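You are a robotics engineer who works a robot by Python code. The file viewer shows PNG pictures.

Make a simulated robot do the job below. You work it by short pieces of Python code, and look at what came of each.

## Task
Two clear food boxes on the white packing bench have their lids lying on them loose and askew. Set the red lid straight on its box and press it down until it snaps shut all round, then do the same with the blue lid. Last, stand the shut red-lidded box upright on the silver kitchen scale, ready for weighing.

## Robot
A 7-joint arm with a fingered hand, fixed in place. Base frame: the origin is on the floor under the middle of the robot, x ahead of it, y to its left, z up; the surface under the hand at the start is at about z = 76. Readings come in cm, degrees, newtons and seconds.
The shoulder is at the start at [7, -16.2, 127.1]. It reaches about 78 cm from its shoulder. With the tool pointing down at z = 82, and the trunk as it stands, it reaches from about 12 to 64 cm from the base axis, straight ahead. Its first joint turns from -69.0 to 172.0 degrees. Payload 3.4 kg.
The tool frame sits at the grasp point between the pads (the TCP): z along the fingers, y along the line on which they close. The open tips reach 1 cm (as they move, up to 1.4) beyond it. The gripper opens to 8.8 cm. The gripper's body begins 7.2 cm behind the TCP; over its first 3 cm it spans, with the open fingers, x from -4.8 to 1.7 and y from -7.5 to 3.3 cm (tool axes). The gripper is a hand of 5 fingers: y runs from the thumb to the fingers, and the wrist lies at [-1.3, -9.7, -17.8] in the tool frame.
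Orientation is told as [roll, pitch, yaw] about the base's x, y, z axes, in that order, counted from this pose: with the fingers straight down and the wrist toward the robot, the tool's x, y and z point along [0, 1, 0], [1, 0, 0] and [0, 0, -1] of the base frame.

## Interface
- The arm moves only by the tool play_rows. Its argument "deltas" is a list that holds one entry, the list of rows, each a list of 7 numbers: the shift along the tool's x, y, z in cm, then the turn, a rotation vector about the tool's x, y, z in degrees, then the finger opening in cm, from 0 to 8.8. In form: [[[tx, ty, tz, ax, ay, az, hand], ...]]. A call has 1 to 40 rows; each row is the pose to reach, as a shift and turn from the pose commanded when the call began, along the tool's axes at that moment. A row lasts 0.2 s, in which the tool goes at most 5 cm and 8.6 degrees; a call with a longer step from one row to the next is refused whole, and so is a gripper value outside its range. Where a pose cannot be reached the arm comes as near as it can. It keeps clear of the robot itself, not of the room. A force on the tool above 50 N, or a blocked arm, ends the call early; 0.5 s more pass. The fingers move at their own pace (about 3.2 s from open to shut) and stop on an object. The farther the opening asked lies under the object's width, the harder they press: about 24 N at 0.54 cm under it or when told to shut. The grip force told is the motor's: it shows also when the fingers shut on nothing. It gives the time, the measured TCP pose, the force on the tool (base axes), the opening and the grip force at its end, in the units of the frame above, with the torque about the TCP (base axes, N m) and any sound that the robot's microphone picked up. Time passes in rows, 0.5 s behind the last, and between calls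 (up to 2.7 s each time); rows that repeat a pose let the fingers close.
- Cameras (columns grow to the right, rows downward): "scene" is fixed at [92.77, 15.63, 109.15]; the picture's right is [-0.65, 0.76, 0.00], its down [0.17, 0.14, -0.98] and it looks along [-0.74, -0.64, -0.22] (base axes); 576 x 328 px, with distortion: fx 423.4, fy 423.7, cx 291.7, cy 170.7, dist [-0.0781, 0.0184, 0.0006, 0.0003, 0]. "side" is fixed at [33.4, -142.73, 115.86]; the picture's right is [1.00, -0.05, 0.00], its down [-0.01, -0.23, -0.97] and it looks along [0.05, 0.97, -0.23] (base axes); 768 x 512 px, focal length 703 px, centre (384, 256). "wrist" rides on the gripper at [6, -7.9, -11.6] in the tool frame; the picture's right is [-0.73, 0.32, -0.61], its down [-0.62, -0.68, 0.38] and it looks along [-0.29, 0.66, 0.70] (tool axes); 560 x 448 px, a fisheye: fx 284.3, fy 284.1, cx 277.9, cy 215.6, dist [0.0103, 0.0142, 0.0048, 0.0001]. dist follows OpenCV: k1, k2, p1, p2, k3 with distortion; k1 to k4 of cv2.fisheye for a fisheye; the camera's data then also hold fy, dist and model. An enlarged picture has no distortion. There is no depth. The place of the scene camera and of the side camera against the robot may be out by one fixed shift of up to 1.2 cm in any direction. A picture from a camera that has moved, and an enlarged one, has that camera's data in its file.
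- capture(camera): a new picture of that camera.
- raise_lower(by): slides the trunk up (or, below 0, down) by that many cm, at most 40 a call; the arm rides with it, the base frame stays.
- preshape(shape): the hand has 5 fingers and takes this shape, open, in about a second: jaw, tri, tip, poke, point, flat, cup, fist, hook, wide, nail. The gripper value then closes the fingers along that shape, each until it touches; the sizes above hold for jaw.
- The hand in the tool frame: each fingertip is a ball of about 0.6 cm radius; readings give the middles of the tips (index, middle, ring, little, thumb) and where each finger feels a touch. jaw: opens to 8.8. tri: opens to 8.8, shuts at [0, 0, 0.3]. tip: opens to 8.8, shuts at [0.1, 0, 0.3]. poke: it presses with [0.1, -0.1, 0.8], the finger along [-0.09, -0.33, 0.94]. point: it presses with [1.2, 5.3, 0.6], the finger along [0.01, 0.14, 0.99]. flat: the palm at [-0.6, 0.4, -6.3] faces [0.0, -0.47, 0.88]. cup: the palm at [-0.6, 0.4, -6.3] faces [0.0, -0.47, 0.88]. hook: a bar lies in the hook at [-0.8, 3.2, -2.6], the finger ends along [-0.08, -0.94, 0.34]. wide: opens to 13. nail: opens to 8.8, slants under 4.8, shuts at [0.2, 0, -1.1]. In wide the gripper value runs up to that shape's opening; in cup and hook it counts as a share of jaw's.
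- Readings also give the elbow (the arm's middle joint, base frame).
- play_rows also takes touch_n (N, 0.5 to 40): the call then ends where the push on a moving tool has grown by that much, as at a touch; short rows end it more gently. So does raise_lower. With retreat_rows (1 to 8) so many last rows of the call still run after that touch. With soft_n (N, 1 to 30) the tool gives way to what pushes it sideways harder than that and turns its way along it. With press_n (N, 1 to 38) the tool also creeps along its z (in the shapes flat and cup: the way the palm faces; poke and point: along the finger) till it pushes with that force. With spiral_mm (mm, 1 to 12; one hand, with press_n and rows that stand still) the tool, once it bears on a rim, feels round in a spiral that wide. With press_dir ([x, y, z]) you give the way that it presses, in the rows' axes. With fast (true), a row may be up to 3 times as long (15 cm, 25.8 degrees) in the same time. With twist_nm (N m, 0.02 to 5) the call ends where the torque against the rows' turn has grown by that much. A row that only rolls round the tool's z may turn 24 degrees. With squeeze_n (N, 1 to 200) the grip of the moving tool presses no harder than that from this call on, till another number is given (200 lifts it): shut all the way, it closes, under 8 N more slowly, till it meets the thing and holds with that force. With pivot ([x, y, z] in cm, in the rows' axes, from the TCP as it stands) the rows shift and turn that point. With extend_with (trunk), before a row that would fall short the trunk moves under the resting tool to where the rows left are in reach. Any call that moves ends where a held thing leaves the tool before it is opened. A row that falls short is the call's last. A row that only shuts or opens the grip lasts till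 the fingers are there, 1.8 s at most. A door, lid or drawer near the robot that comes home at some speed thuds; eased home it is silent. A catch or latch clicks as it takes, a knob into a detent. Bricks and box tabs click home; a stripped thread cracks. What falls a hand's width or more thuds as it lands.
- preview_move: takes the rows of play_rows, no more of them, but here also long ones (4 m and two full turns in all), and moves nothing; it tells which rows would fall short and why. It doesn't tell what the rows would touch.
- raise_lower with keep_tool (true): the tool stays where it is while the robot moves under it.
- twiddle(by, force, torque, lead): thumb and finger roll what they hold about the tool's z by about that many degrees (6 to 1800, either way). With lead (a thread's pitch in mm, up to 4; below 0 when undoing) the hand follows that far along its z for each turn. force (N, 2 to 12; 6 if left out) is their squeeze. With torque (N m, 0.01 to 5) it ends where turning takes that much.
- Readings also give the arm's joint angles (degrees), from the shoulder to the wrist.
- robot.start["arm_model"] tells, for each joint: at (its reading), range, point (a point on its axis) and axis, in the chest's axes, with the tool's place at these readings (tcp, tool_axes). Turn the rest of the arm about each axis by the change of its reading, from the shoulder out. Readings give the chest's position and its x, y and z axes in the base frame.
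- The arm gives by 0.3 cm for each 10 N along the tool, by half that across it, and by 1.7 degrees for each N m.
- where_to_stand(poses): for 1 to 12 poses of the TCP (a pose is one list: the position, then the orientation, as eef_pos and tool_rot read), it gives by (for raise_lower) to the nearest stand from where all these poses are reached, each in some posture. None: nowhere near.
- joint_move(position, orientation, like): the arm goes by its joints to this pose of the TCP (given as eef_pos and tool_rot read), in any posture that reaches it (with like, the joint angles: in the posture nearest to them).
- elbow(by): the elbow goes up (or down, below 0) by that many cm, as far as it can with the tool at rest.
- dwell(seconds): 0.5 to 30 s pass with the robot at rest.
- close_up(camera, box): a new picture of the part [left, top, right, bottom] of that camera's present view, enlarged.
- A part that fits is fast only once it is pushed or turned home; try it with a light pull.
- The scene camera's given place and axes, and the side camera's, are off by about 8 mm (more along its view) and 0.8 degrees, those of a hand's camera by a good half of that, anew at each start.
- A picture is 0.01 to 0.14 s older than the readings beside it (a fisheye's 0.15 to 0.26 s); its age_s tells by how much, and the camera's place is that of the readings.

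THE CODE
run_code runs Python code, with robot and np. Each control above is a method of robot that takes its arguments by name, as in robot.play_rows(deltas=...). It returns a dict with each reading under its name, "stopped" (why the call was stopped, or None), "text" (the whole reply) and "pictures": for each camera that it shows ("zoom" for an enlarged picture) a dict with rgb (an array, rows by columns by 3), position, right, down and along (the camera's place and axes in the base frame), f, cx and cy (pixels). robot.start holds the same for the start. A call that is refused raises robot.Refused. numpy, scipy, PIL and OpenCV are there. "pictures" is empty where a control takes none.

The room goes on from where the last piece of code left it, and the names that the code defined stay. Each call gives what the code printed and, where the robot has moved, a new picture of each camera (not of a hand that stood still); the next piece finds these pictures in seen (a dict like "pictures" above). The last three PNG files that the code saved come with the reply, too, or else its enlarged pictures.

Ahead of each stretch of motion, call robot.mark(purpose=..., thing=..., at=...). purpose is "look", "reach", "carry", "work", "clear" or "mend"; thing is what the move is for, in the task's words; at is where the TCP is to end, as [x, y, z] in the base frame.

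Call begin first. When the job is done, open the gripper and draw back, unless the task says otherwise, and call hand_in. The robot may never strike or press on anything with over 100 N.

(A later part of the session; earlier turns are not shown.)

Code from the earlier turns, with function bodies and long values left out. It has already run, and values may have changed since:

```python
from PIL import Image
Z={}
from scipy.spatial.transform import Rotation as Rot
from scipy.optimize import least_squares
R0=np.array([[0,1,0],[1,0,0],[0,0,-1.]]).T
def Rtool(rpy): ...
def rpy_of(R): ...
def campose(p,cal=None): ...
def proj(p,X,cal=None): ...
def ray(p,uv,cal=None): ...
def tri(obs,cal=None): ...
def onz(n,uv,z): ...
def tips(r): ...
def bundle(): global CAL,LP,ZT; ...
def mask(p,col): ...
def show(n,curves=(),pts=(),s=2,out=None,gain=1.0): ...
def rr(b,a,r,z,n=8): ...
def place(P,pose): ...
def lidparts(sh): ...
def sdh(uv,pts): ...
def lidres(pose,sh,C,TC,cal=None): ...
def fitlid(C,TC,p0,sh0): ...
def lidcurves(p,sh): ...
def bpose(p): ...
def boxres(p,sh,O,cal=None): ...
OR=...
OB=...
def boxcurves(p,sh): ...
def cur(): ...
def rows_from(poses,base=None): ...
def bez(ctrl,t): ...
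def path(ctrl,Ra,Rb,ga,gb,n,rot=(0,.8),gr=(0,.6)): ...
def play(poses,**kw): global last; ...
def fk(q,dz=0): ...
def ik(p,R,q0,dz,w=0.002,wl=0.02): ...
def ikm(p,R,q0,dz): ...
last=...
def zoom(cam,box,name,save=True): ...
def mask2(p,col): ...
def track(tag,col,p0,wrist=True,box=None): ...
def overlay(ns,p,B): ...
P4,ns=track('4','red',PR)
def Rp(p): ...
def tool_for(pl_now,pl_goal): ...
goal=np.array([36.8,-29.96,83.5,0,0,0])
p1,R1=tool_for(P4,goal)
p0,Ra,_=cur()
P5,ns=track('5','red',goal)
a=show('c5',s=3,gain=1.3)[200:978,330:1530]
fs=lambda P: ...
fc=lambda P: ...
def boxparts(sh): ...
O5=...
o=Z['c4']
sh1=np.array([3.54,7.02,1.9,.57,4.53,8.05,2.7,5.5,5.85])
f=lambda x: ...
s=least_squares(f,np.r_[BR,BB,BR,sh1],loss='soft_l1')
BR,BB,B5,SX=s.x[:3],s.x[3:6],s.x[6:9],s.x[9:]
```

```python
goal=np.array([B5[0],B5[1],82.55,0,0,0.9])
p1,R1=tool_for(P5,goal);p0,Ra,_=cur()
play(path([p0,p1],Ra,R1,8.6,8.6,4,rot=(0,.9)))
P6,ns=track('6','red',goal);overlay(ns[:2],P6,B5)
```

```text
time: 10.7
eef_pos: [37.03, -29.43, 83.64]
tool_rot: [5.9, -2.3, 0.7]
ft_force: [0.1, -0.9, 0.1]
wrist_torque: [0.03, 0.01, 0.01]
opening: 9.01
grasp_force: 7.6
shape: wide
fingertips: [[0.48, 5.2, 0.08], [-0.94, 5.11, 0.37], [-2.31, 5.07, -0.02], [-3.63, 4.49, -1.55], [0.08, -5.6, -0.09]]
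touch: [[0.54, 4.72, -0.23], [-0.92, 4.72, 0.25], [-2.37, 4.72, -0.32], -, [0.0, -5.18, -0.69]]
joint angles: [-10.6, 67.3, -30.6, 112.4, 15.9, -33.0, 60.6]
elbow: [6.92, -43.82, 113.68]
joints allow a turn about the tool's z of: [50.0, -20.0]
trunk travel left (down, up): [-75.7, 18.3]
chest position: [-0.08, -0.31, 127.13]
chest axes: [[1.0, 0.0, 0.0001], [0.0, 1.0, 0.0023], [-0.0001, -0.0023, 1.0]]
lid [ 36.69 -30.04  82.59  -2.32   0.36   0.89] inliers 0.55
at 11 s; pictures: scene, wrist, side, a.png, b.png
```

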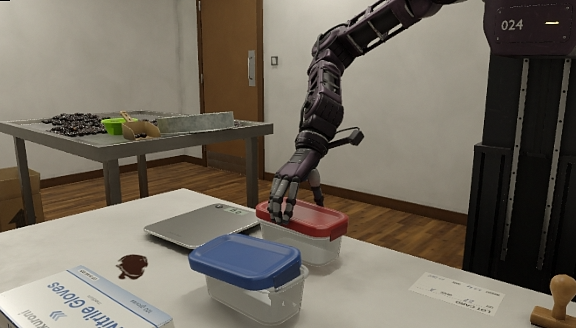

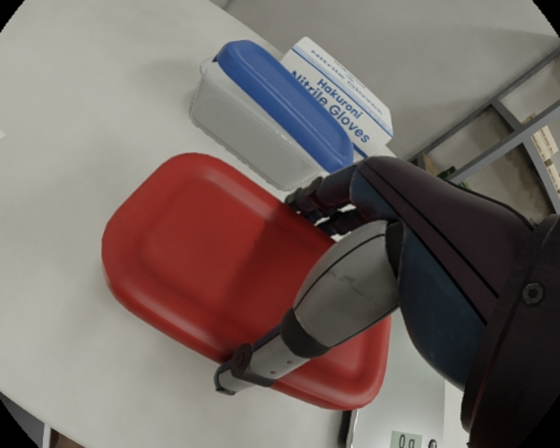

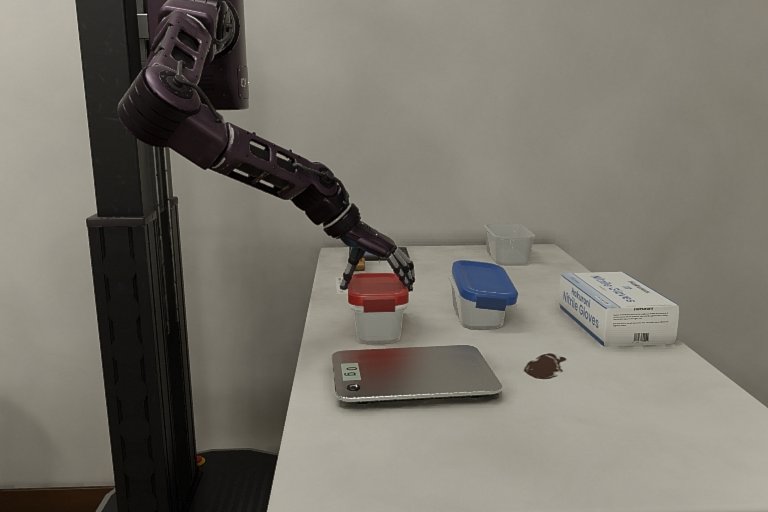

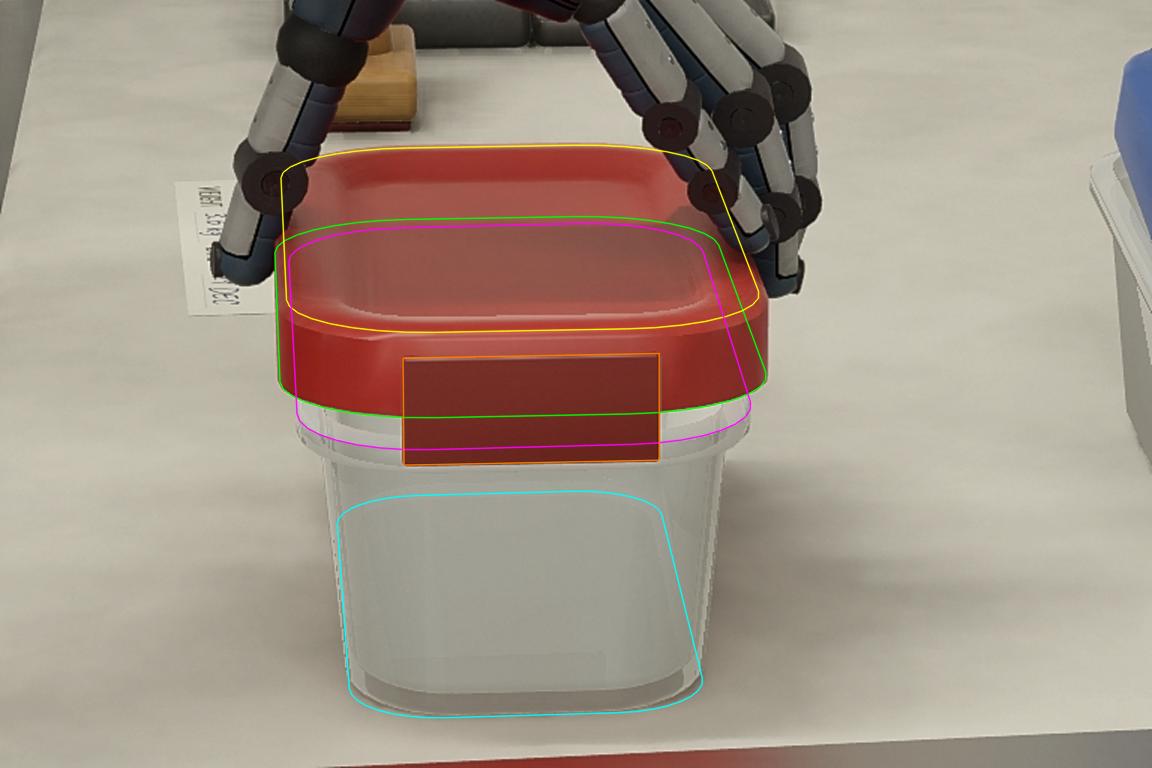

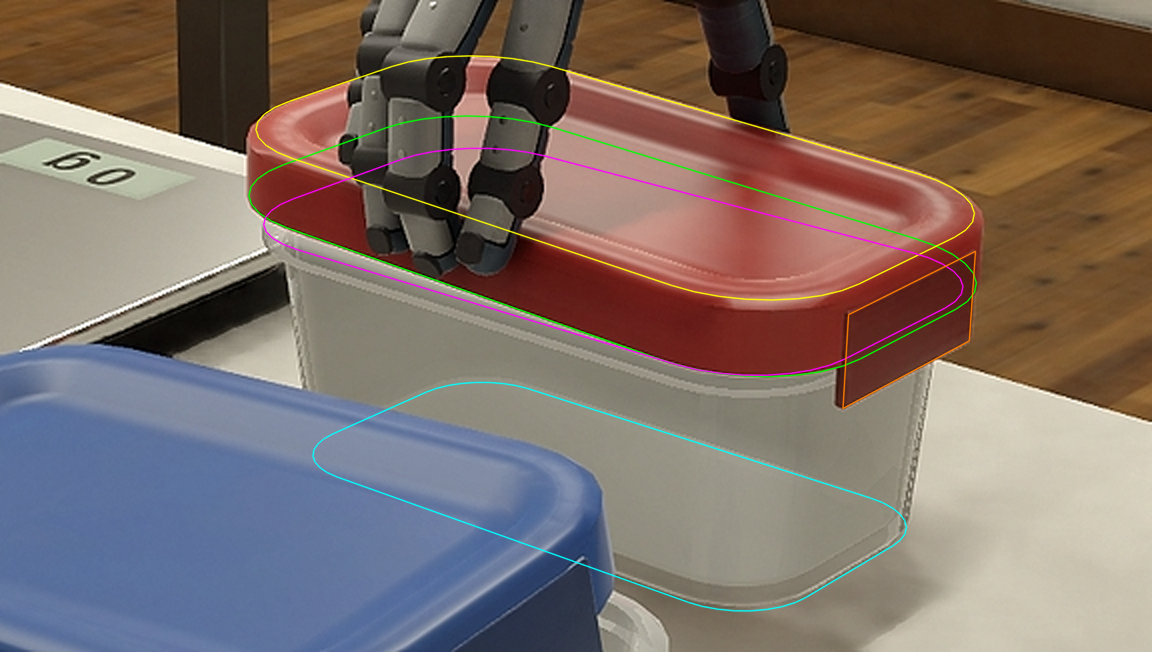

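```python
goal=np.array([B5[0],B5[1],82.2,-0.8,0,0.95])
p1,R1=tool_for(P6,goal)
play([(p1-[0,0,d],R1,8.6) for d in [0,.3,.6,.9,1.15,1.4]],touch_n=5)
P7,ns=track('7','red',goal-[0,0,p1[2]-last['eef_pos'][2],0,0,0]);overlay(ns[:2],P7,B5)
```

```text
time: 12.1
eef_pos: [37.08, -29.35, 82.84]
tool_rot: [7.8, -3.1, 0.7]
ft_force: [-1.1, -0.6, 2.7]
wrist_torque: [0.01, -0.1, 0.04]
opening: 9.0
grasp_force: 8.0
shape: wide
fingertips: [[0.48, 5.2, 0.08], [-0.94, 5.11, 0.37], [-2.31, 5.07, -0.02], [-3.63, 4.49, -1.55], [0.08, -5.6, -0.09]]
touch: [[0.6, 4.76, 0.05], [-0.93, 4.69, 0.15], [-2.33, 4.65, -0.42], -, [-0.01, -5.12, -0.66]]
joint angles: [-11.1, 66.4, -30.6, 110.2, 16.0, -29.5, 60.5]
elbow: [6.6, -44.11, 113.0]
joints allow a turn about the tool's z of: [50.0, -20.0]
trunk travel left (down, up): [-75.8, 18.2]
chest position: [-0.12, -0.28, 127.12]
chest axes: [[1.0, 0.0, 0.0005], [0.0, 1.0, 0.0021], [-0.0005, -0.0021, 1.0]]
stopped in row 4: the force on the tool changed by as much as was asked; the commanded pose now lies on the row's line, as far along as the tool got
lid [ 36.77 -30.01  81.84  -4.32   0.19   0.85] inliers 0.54
at 12 s; pictures: scene, wrist, side, a.png, b.png
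```

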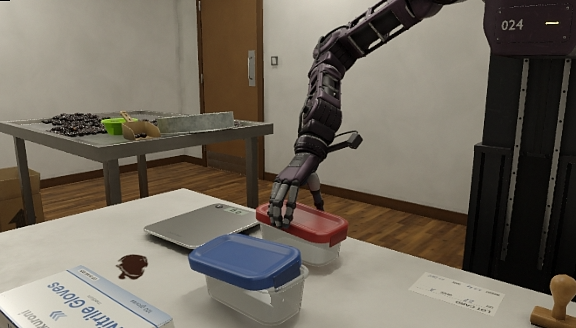

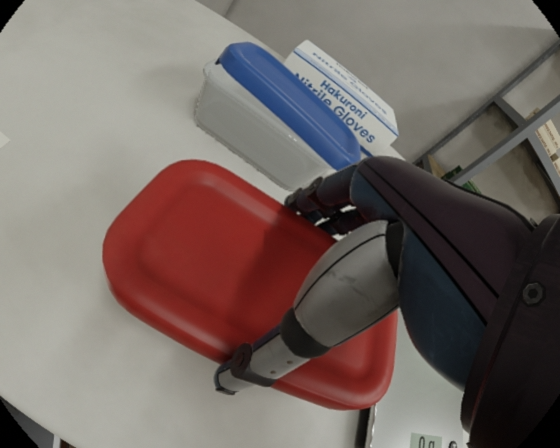

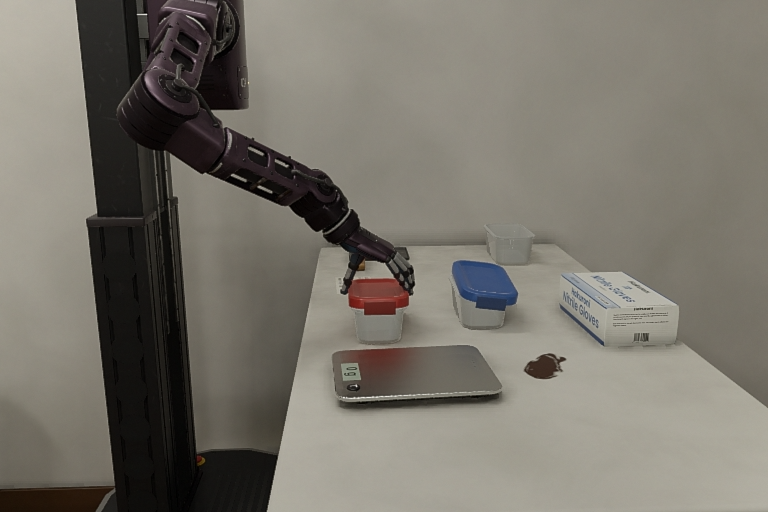

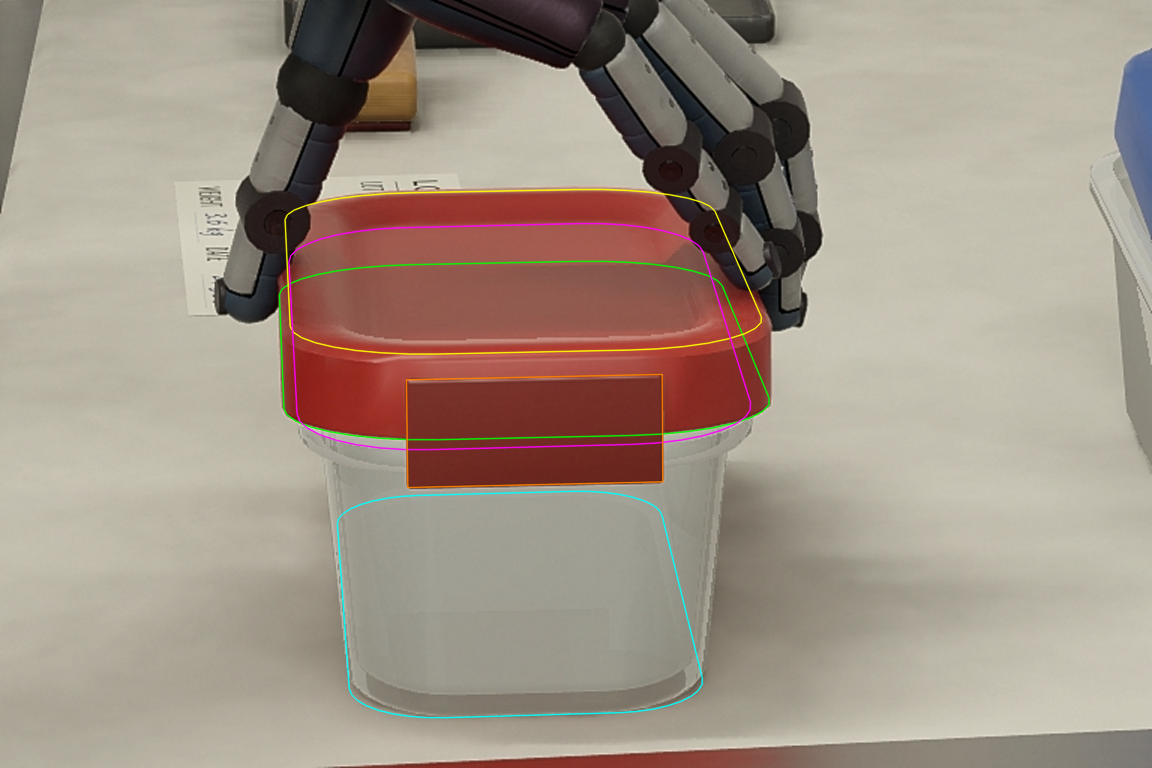

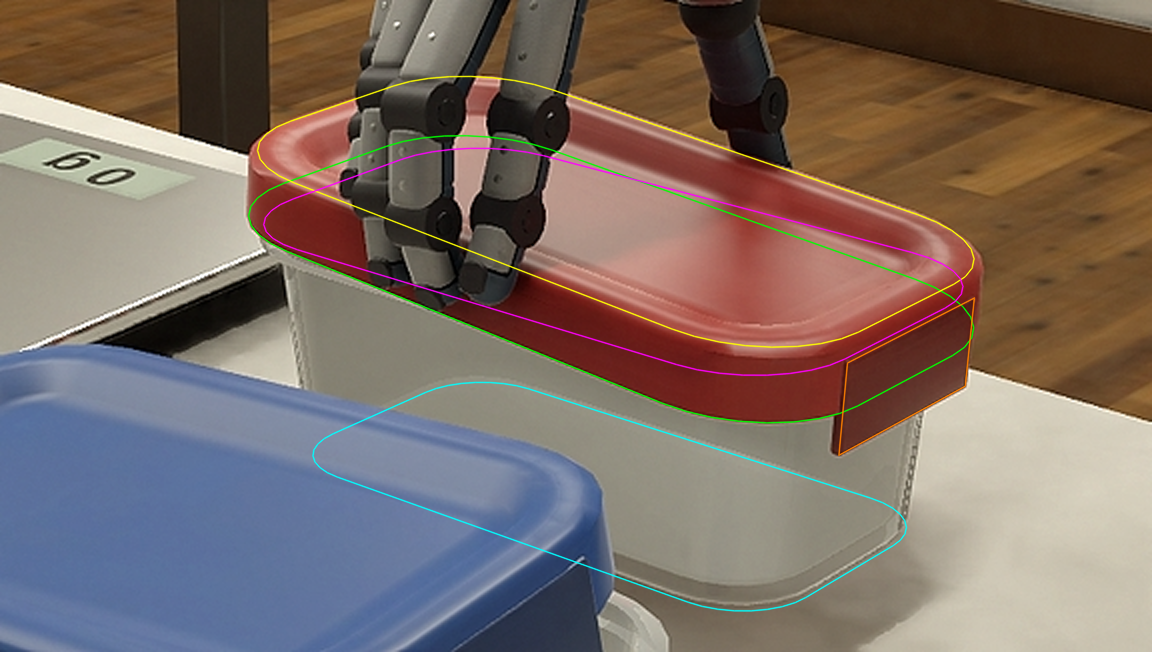

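```python
r=robot.capture(camera='side');print(r['text'])
a=show('s7',s=3,gain=1.3)[500:1100,500:1650];Image.fromarray(a).save('a.png')
zoom('scene',[245,190,341,244],'c7b',0)
a=show('c7b',s=3,gain=1.4)[200:900,150:1300];Image.fromarray(a).save('b.png')
T=tips(last);print((T-P7[:3])@Rp(P7));print(T)
print(last['touch'])
```

```text
taken
[[ 5.51  1.02  1.37]
 [ 5.45 -0.3   0.78]
 [ 5.39 -1.72  0.87]
 [ 4.73 -3.33  2.05]
 [-5.28  0.67  0.83]]
[[ 42.27 -28.8   83.11]
 [ 42.22 -30.17  82.62]
 [ 42.19 -31.58  82.82]
 [ 41.55 -33.1   84.12]
 [ 31.48 -29.35  82.64]]
[[0.6, 4.76, 0.05], [-0.93, 4.69, 0.15], [-2.33, 4.65, -0.42], None, [-0.01, -5.12, -0.66]]
at 12 s; pictures: a.png, b.png
```

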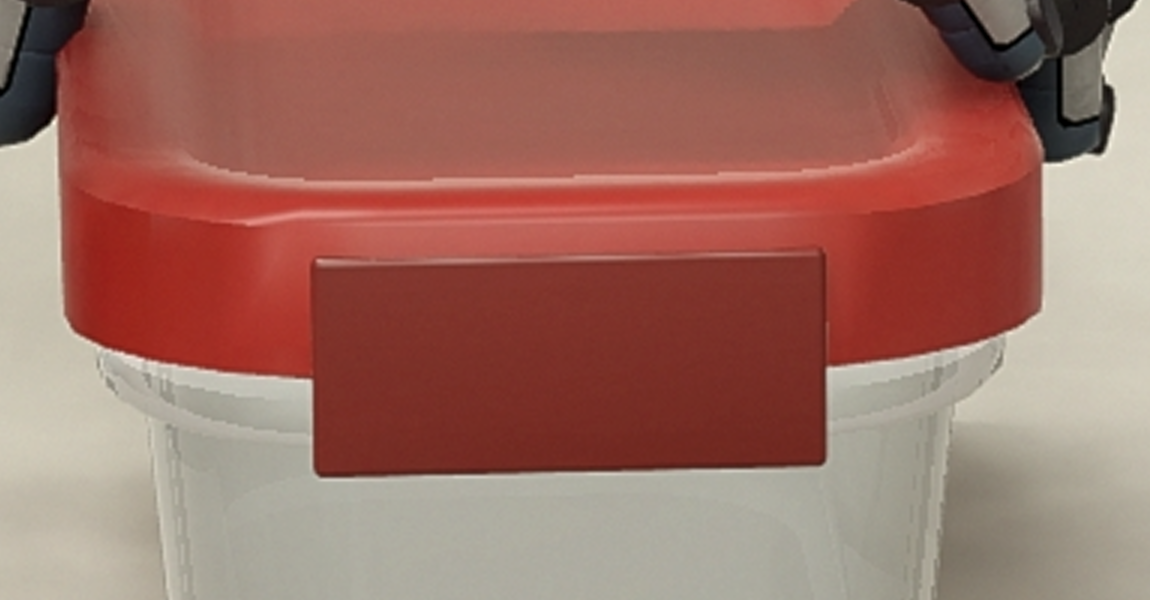

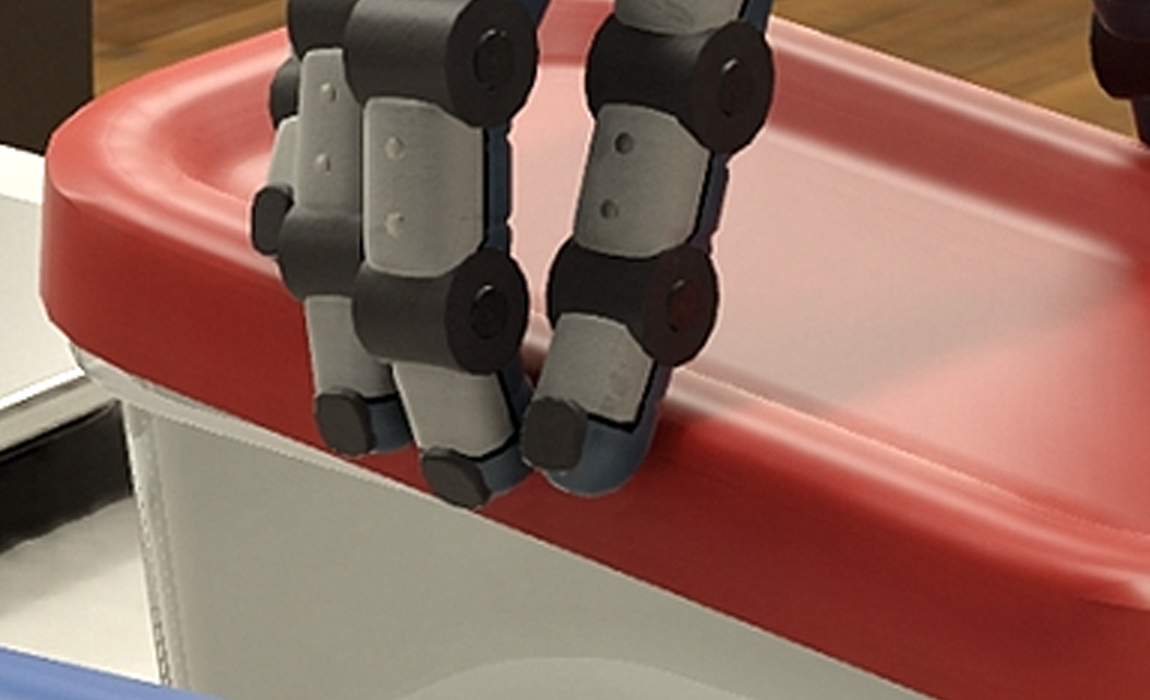

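```python
robot.mark(purpose='work',thing='red lid',at=[37.05,-29.55,82.2])
p0,Ra,_=cur()
Rx=lambda d:Rot.from_euler('x',d,degrees=True).as_matrix()
play([(p0+[-.03,-.12,0],Rx(.5)@Ra,8.6),(p0+[-.05,-.24,-.08],Rx(1.2)@Ra,8.6),(p0+[-.05,-.27,-.3],Rx(2)@Ra,8.6),(p0+[-.05,-.27,-.55],Rx(2.5)@Ra,8.6),(p0+[-.05,-.27,-.8],Rx(2.5)@Ra,8.6)],touch_n=7)
P8,ns=track('8','red',P7-[0,0,.3,-2,0,0]);overlay(ns[:2],P8,B5)
```

```text
time: 13.7
eef_pos: [36.98, -29.6, 82.76]
tool_rot: [10.2, -2.7, 0.7]
ft_force: [-0.2, 0.6, 3.6]
wrist_torque: [-0.07, 0.1, -0.01]
opening: 9.13
grasp_force: 8.2
shape: wide
fingertips: [[0.38, 5.33, 0.07], [-0.93, 5.18, 0.16], [-2.26, 5.21, -0.03], [-3.53, 4.34, -1.42], [0.13, -5.38, -0.05]]
touch: [[0.37, 4.91, 0.07], [-0.87, 4.74, 0.14], [-2.31, 4.82, -0.38], [-3.72, 4.36, -0.93], [0.07, -4.95, -0.79]]
joint angles: [-10.8, 67.6, -31.4, 108.5, 19.0, -25.7, 60.2]
elbow: [6.86, -44.21, 114.13]
joints allow a turn about the tool's z of: [60.0, -20.0]
trunk travel left (down, up): [-75.8, 18.2]
chest position: [-0.07, -0.31, 127.12]
chest axes: [[1.0, 0.0, 0.0007], [0.0, 1.0, 0.002], [-0.0007, -0.002, 1.0]]
stopped in row 5: the force on the tool changed by as much as was asked; the commanded pose now lies on the row's line, as far along as the tool got
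lid [ 36.72 -30.28  81.81  -3.53   1.49   0.3 ] inliers 0.55
at 14 s; pictures: scene, wrist, side, a.png, b.png
```

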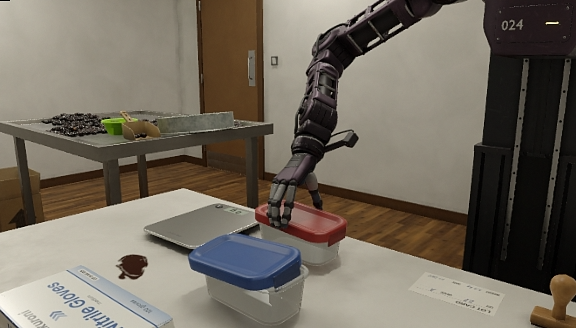

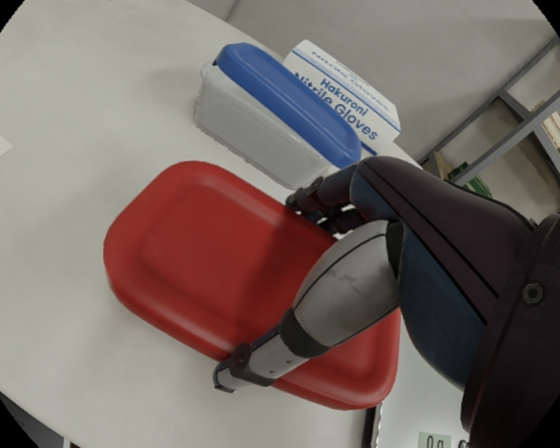

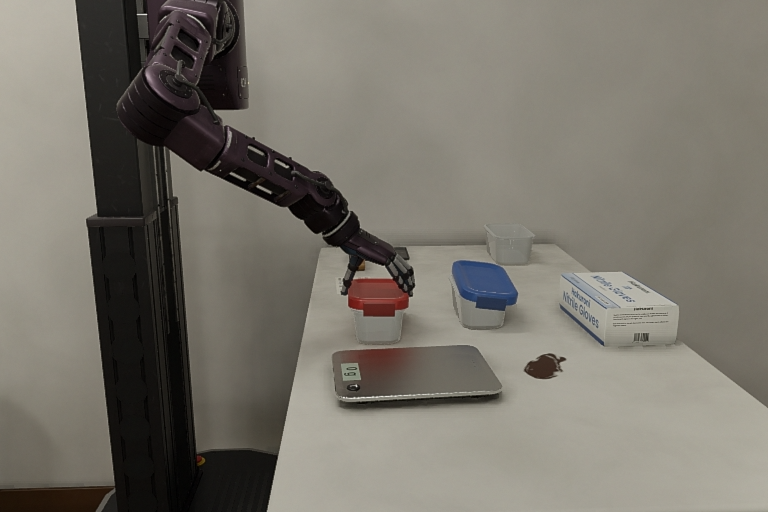

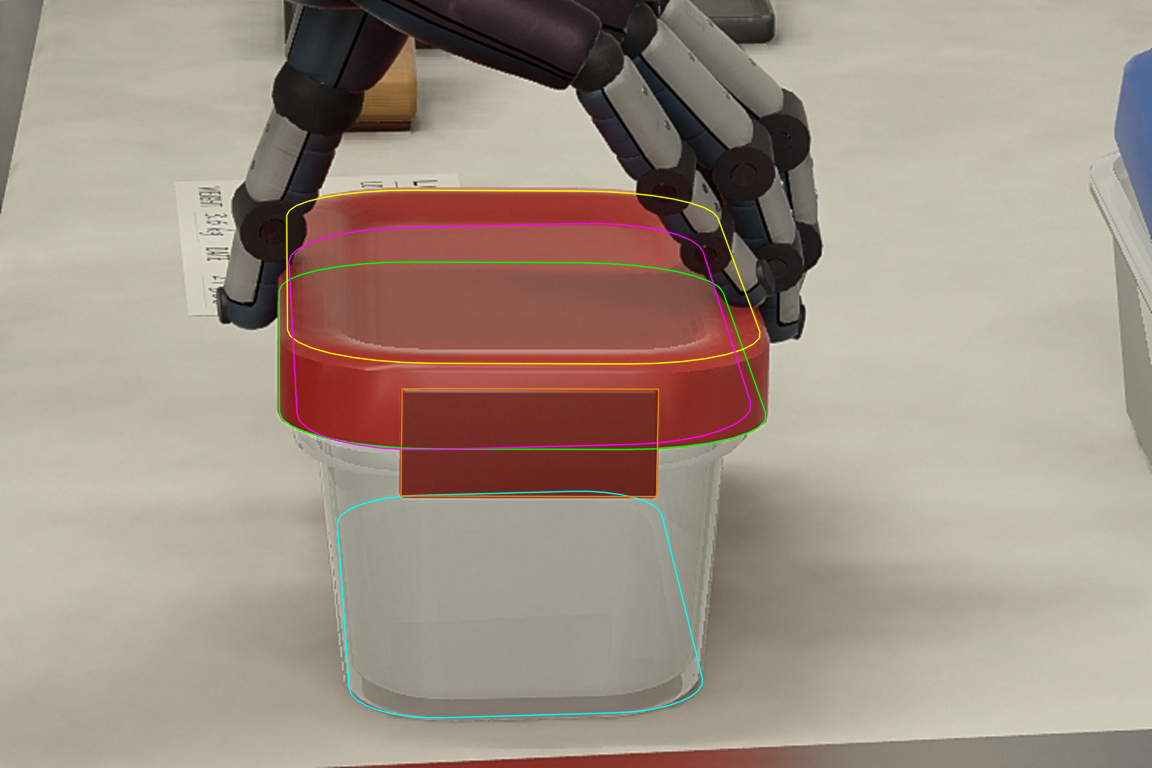

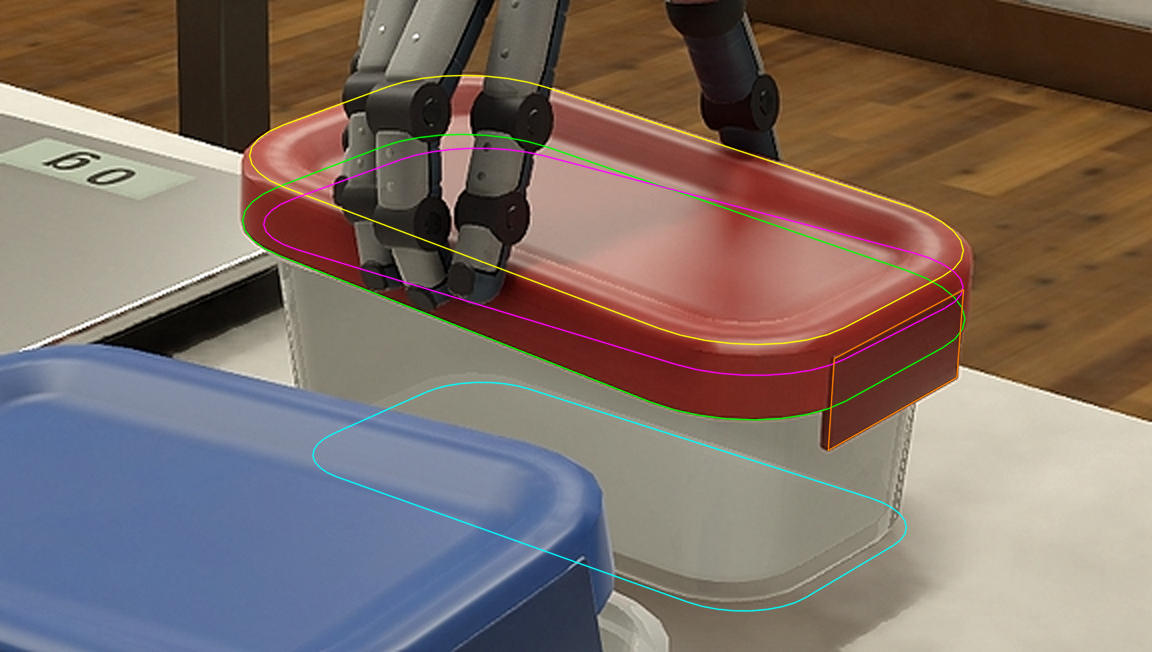

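```python
robot.mark(purpose='mend',thing='red lid',at=[36.95,-29.9,82.2])
p0,Ra,_=cur()
Ry=lambda d:Rot.from_euler('y',d,degrees=True).as_matrix()
R1=Ry(-1.0)@Ra
play([(p0+[0,0,.25],R1,8.6),(p0+[0,-.1,.3],R1,8.6),(p0+[-.03,-.3,.3],R1,8.6)])
P9,ns=track('9','red',P8+[0,-.3,.25,0,0,0]);overlay(ns[:2],P9,B5)
```

```text
time: 14.7
eef_pos: [36.72, -29.86, 82.96]
tool_rot: [10.3, -3.6, 0.7]
ft_force: [0.3, -0.5, -0.4]
wrist_torque: [-0.02, 0.03, 0.05]
opening: 9.14
grasp_force: 8.3
shape: wide
fingertips: [[0.43, 5.2, 0.13], [-0.93, 5.18, 0.16], [-2.26, 5.07, 0.06], [-3.57, 4.2, -1.35], [-0.02, -5.49, -0.04]]
touch: [[0.53, 4.82, -0.03], [-0.87, 4.75, 0.21], [-2.25, 4.84, -0.27], [-3.7, 4.24, -0.95], [0.01, -5.01, -0.67]]
joint angles: [-12.3, 67.8, -30.0, 108.7, 17.7, -24.9, 61.1]
elbow: [6.69, -44.19, 114.14]
joints allow a turn about the tool's z of: [60.0, -20.0]
trunk travel left (down, up): [-75.8, 18.2]
chest position: [0.02, -0.29, 127.25]
chest axes: [[1.0, 0.0, 0.0001], [0.0, 1.0, 0.0023], [-0.0001, -0.0023, 1.0]]
lid [ 36.72 -30.44  81.84  -1.14  -0.41   0.11] inliers 0.53
at 15 s; pictures: scene, wrist, side, a.png, b.png
```

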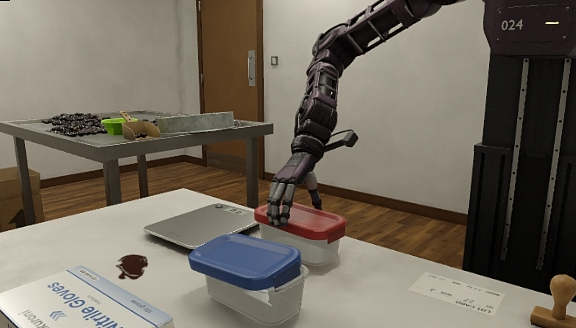

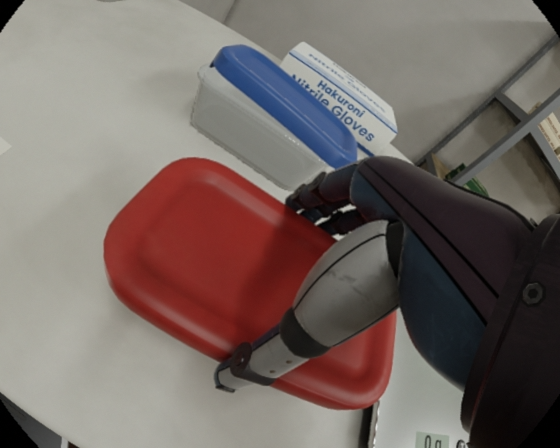

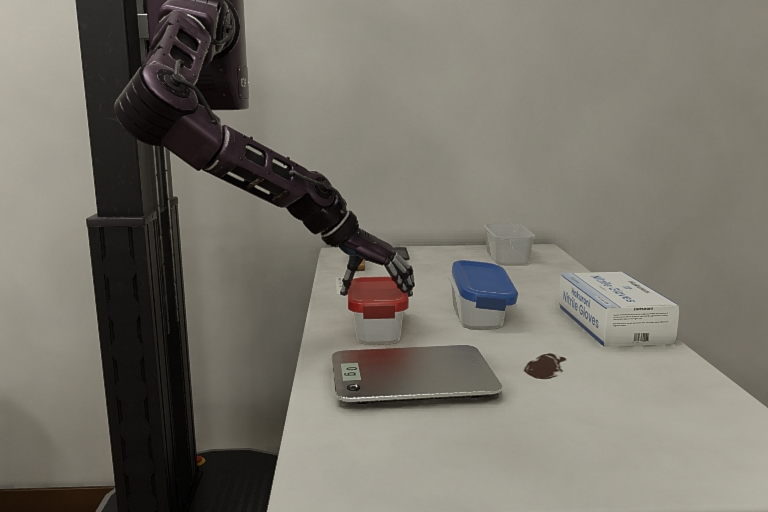

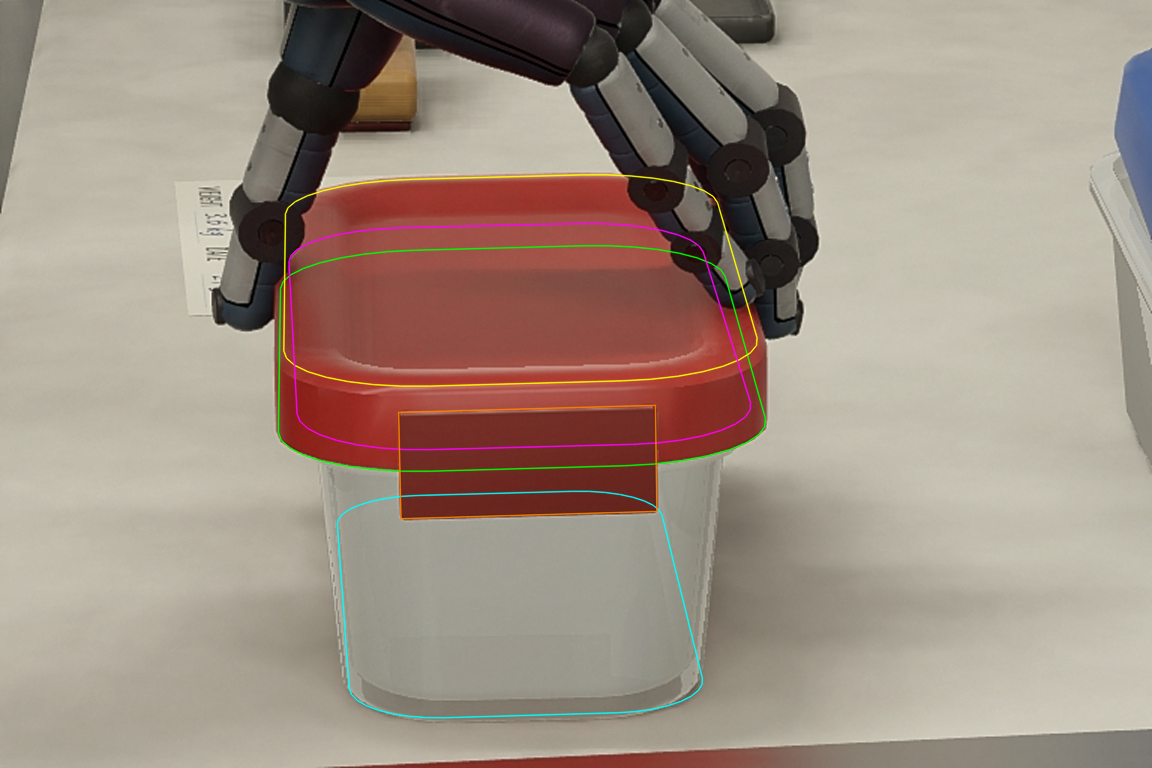

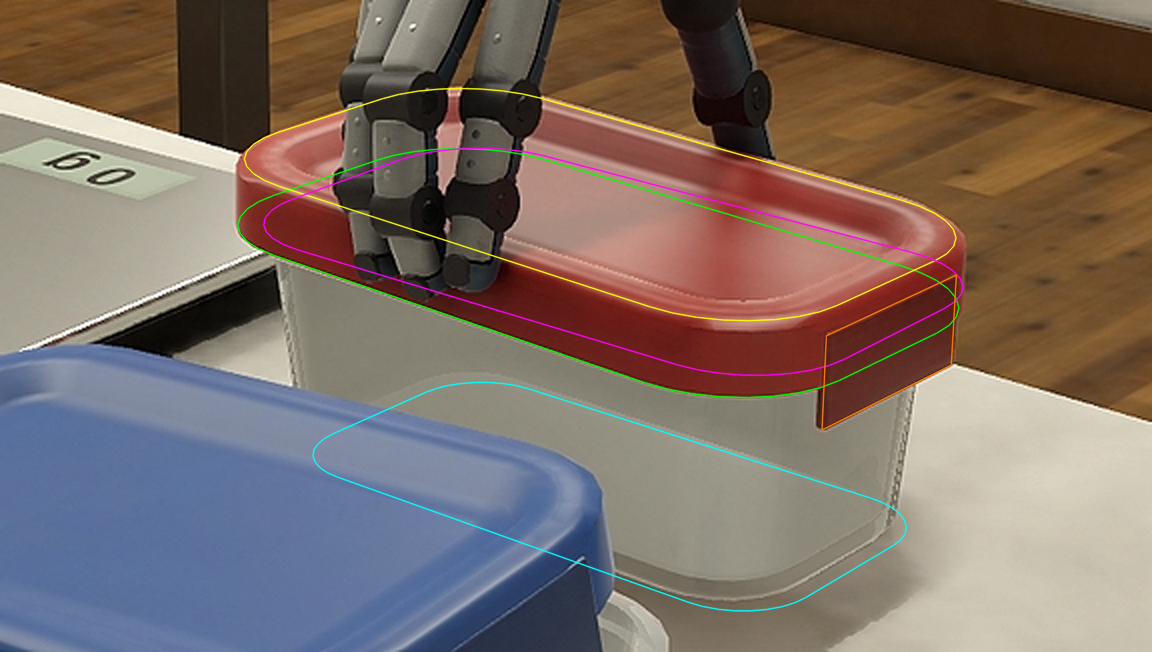

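```python
p0,Ra,_=cur()
robot.mark(purpose='carry',thing='red lid',at=[float(p0[0]),float(p0[1]),float(p0[2]-.7)])
play([(p0-[0,0,d],Ra,8.6) for d in [.25,.5,.7,.9,1.1]],touch_n=5)
P10,ns=track('10','red',P9+[0,0,last['eef_pos'][2]-p0[2],0,0,0]);overlay(ns[:2],P10,None)
```

```text
time: 16.3
eef_pos: [36.98, -30.0, 82.43]
tool_rot: [10.2, -3.4, 0.7]
ft_force: [-0.2, 1.3, 2.0]
wrist_torque: [-0.02, 0.04, 0.01]
opening: 9.15
grasp_force: 7.9
shape: wide
fingertips: [[0.49, 5.2, 0.07], [-0.93, 5.18, 0.16], [-2.25, 5.17, 0.03], [-3.62, 4.45, -1.38], [-0.02, -5.49, -0.04]]
touch: [[0.54, 4.82, -0.1], [-0.86, 4.82, 0.19], [-2.33, 4.79, -0.36], -, [-0.03, -4.82, -0.73]]
joint angles: [-11.4, 67.2, -30.9, 107.3, 18.2, -24.2, 60.2]
elbow: [6.94, -43.97, 113.43]
joints allow a turn about the tool's z of: [60.0, -20.0]
trunk travel left (down, up): [-75.8, 18.2]
chest position: [-0.02, -0.27, 127.25]
chest axes: [[1.0, 0.0, 0.0004], [0.0, 1.0, 0.0022], [-0.0004, -0.0022, 1.0]]
stopped in row 5: the force on the tool changed by as much as was asked; the commanded pose now lies on the row's line, as far along as the tool got
lid [ 36.82 -30.57  81.42  -0.06  -0.02   0.23] inliers 0.56
at 16 s; pictures: scene, wrist, side, a.png, b.png
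```

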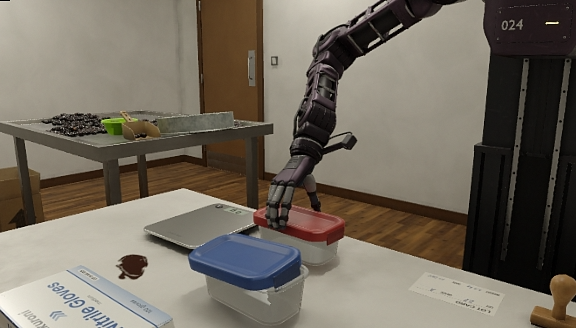

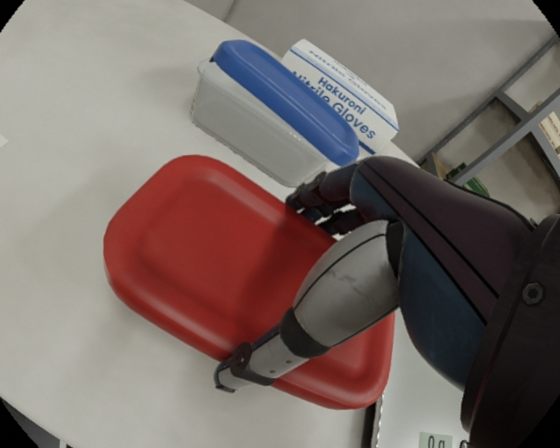

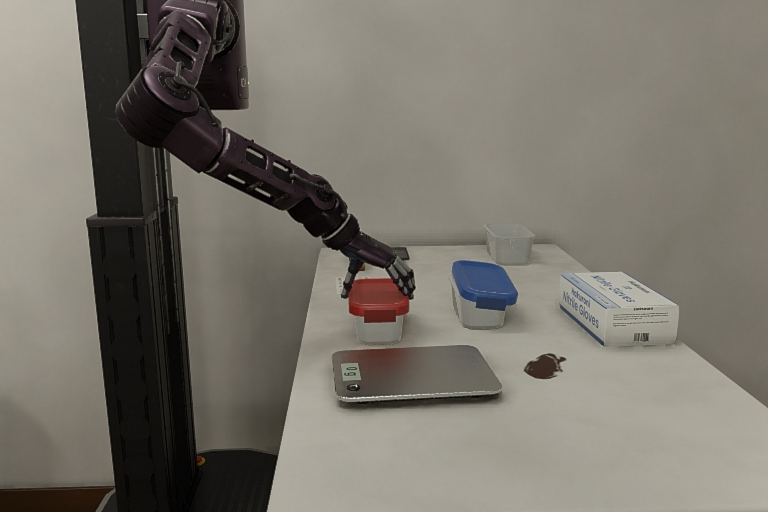

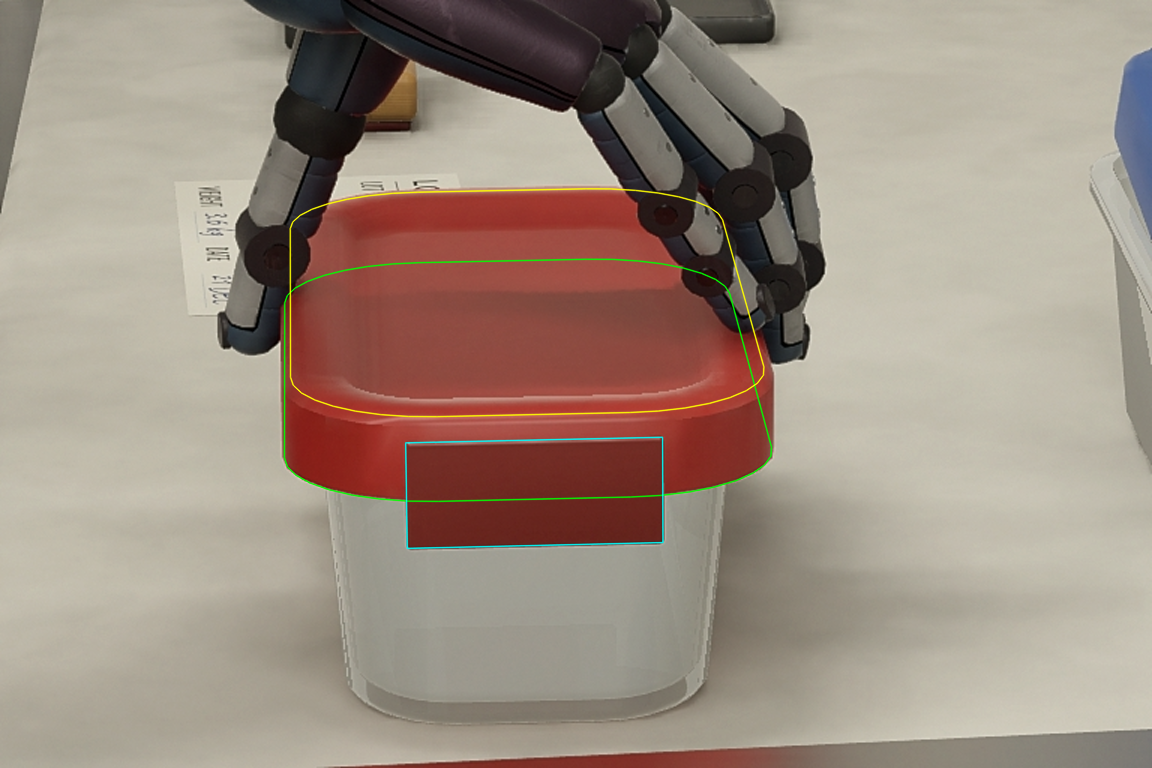

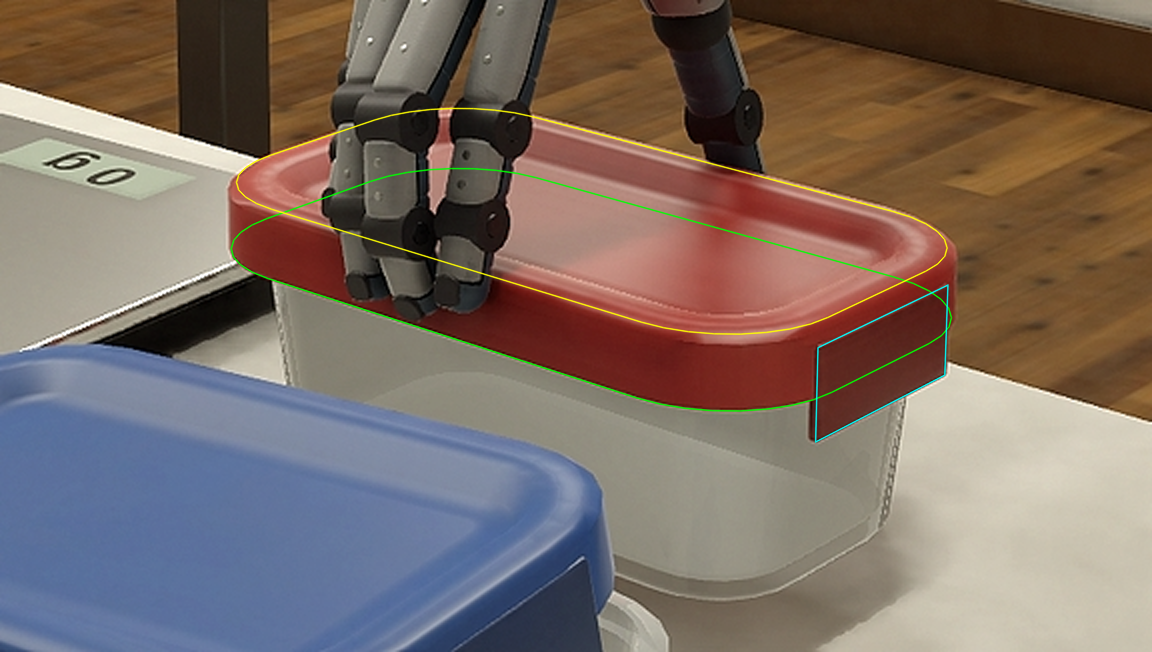

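```python
p0,Ra,_=cur()
c=np.array([P10[0],P10[1]+0.1,84.7])
robot.mark(purpose='reach',thing='red lid',at=[float(v) for v in c])
ps=[(p0,Ra,10.7)]+path([p0,p0+[0,0,1.5],c],Ra,R0,10.7,10.7,4,rot=(0,1))+[(c,R0,4.5)]
ps[-2]=(c,R0,8.0)
play(ps,squeeze_n=200)
P11,ns=track('11','red',P10);overlay(ns[:2],P11,None);print(tips(last))
```

```text
time: 19.6
eef_pos: [36.78, -30.44, 84.62]
tool_rot: [0.0, -0.5, 0.1]
ft_force: [0.2, -0.6, -0.3]
wrist_torque: [0.03, -0.03, 0.03]
opening: 4.52
grasp_force: 0.1
shape: wide
fingertips: [[0.48, 2.81, 0.42], [-0.95, 2.81, 0.37], [-2.37, 2.92, 0.02], [-3.42, 3.12, -1.05], [0.06, -2.89, 0.23]]
joint angles: [-9.4, 68.1, -30.5, 115.7, 15.5, -41.9, 59.1]
elbow: [7.3, -44.46, 114.36]
joints allow a turn about the tool's z of: [40.0, -20.0]
trunk travel left (down, up): [-75.8, 18.2]
chest position: [0.01, -0.29, 127.26]
chest axes: [[1.0, 0.0, 0.0001], [0.0, 1.0, 0.0022], [-0.0001, -0.0022, 1.0]]
heard: snap
lid [ 36.81 -30.58  81.42  -0.06   0.01   0.32] inliers 0.54
[[ 39.59 -29.96  84.22]
 [ 39.59 -31.39  84.27]
 [ 39.7  -32.8   84.63]
 [ 39.9  -33.85  85.7 ]
 [ 33.89 -30.39  84.36]]
at 20 s; pictures: scene, wrist, side, a.png, b.png
```

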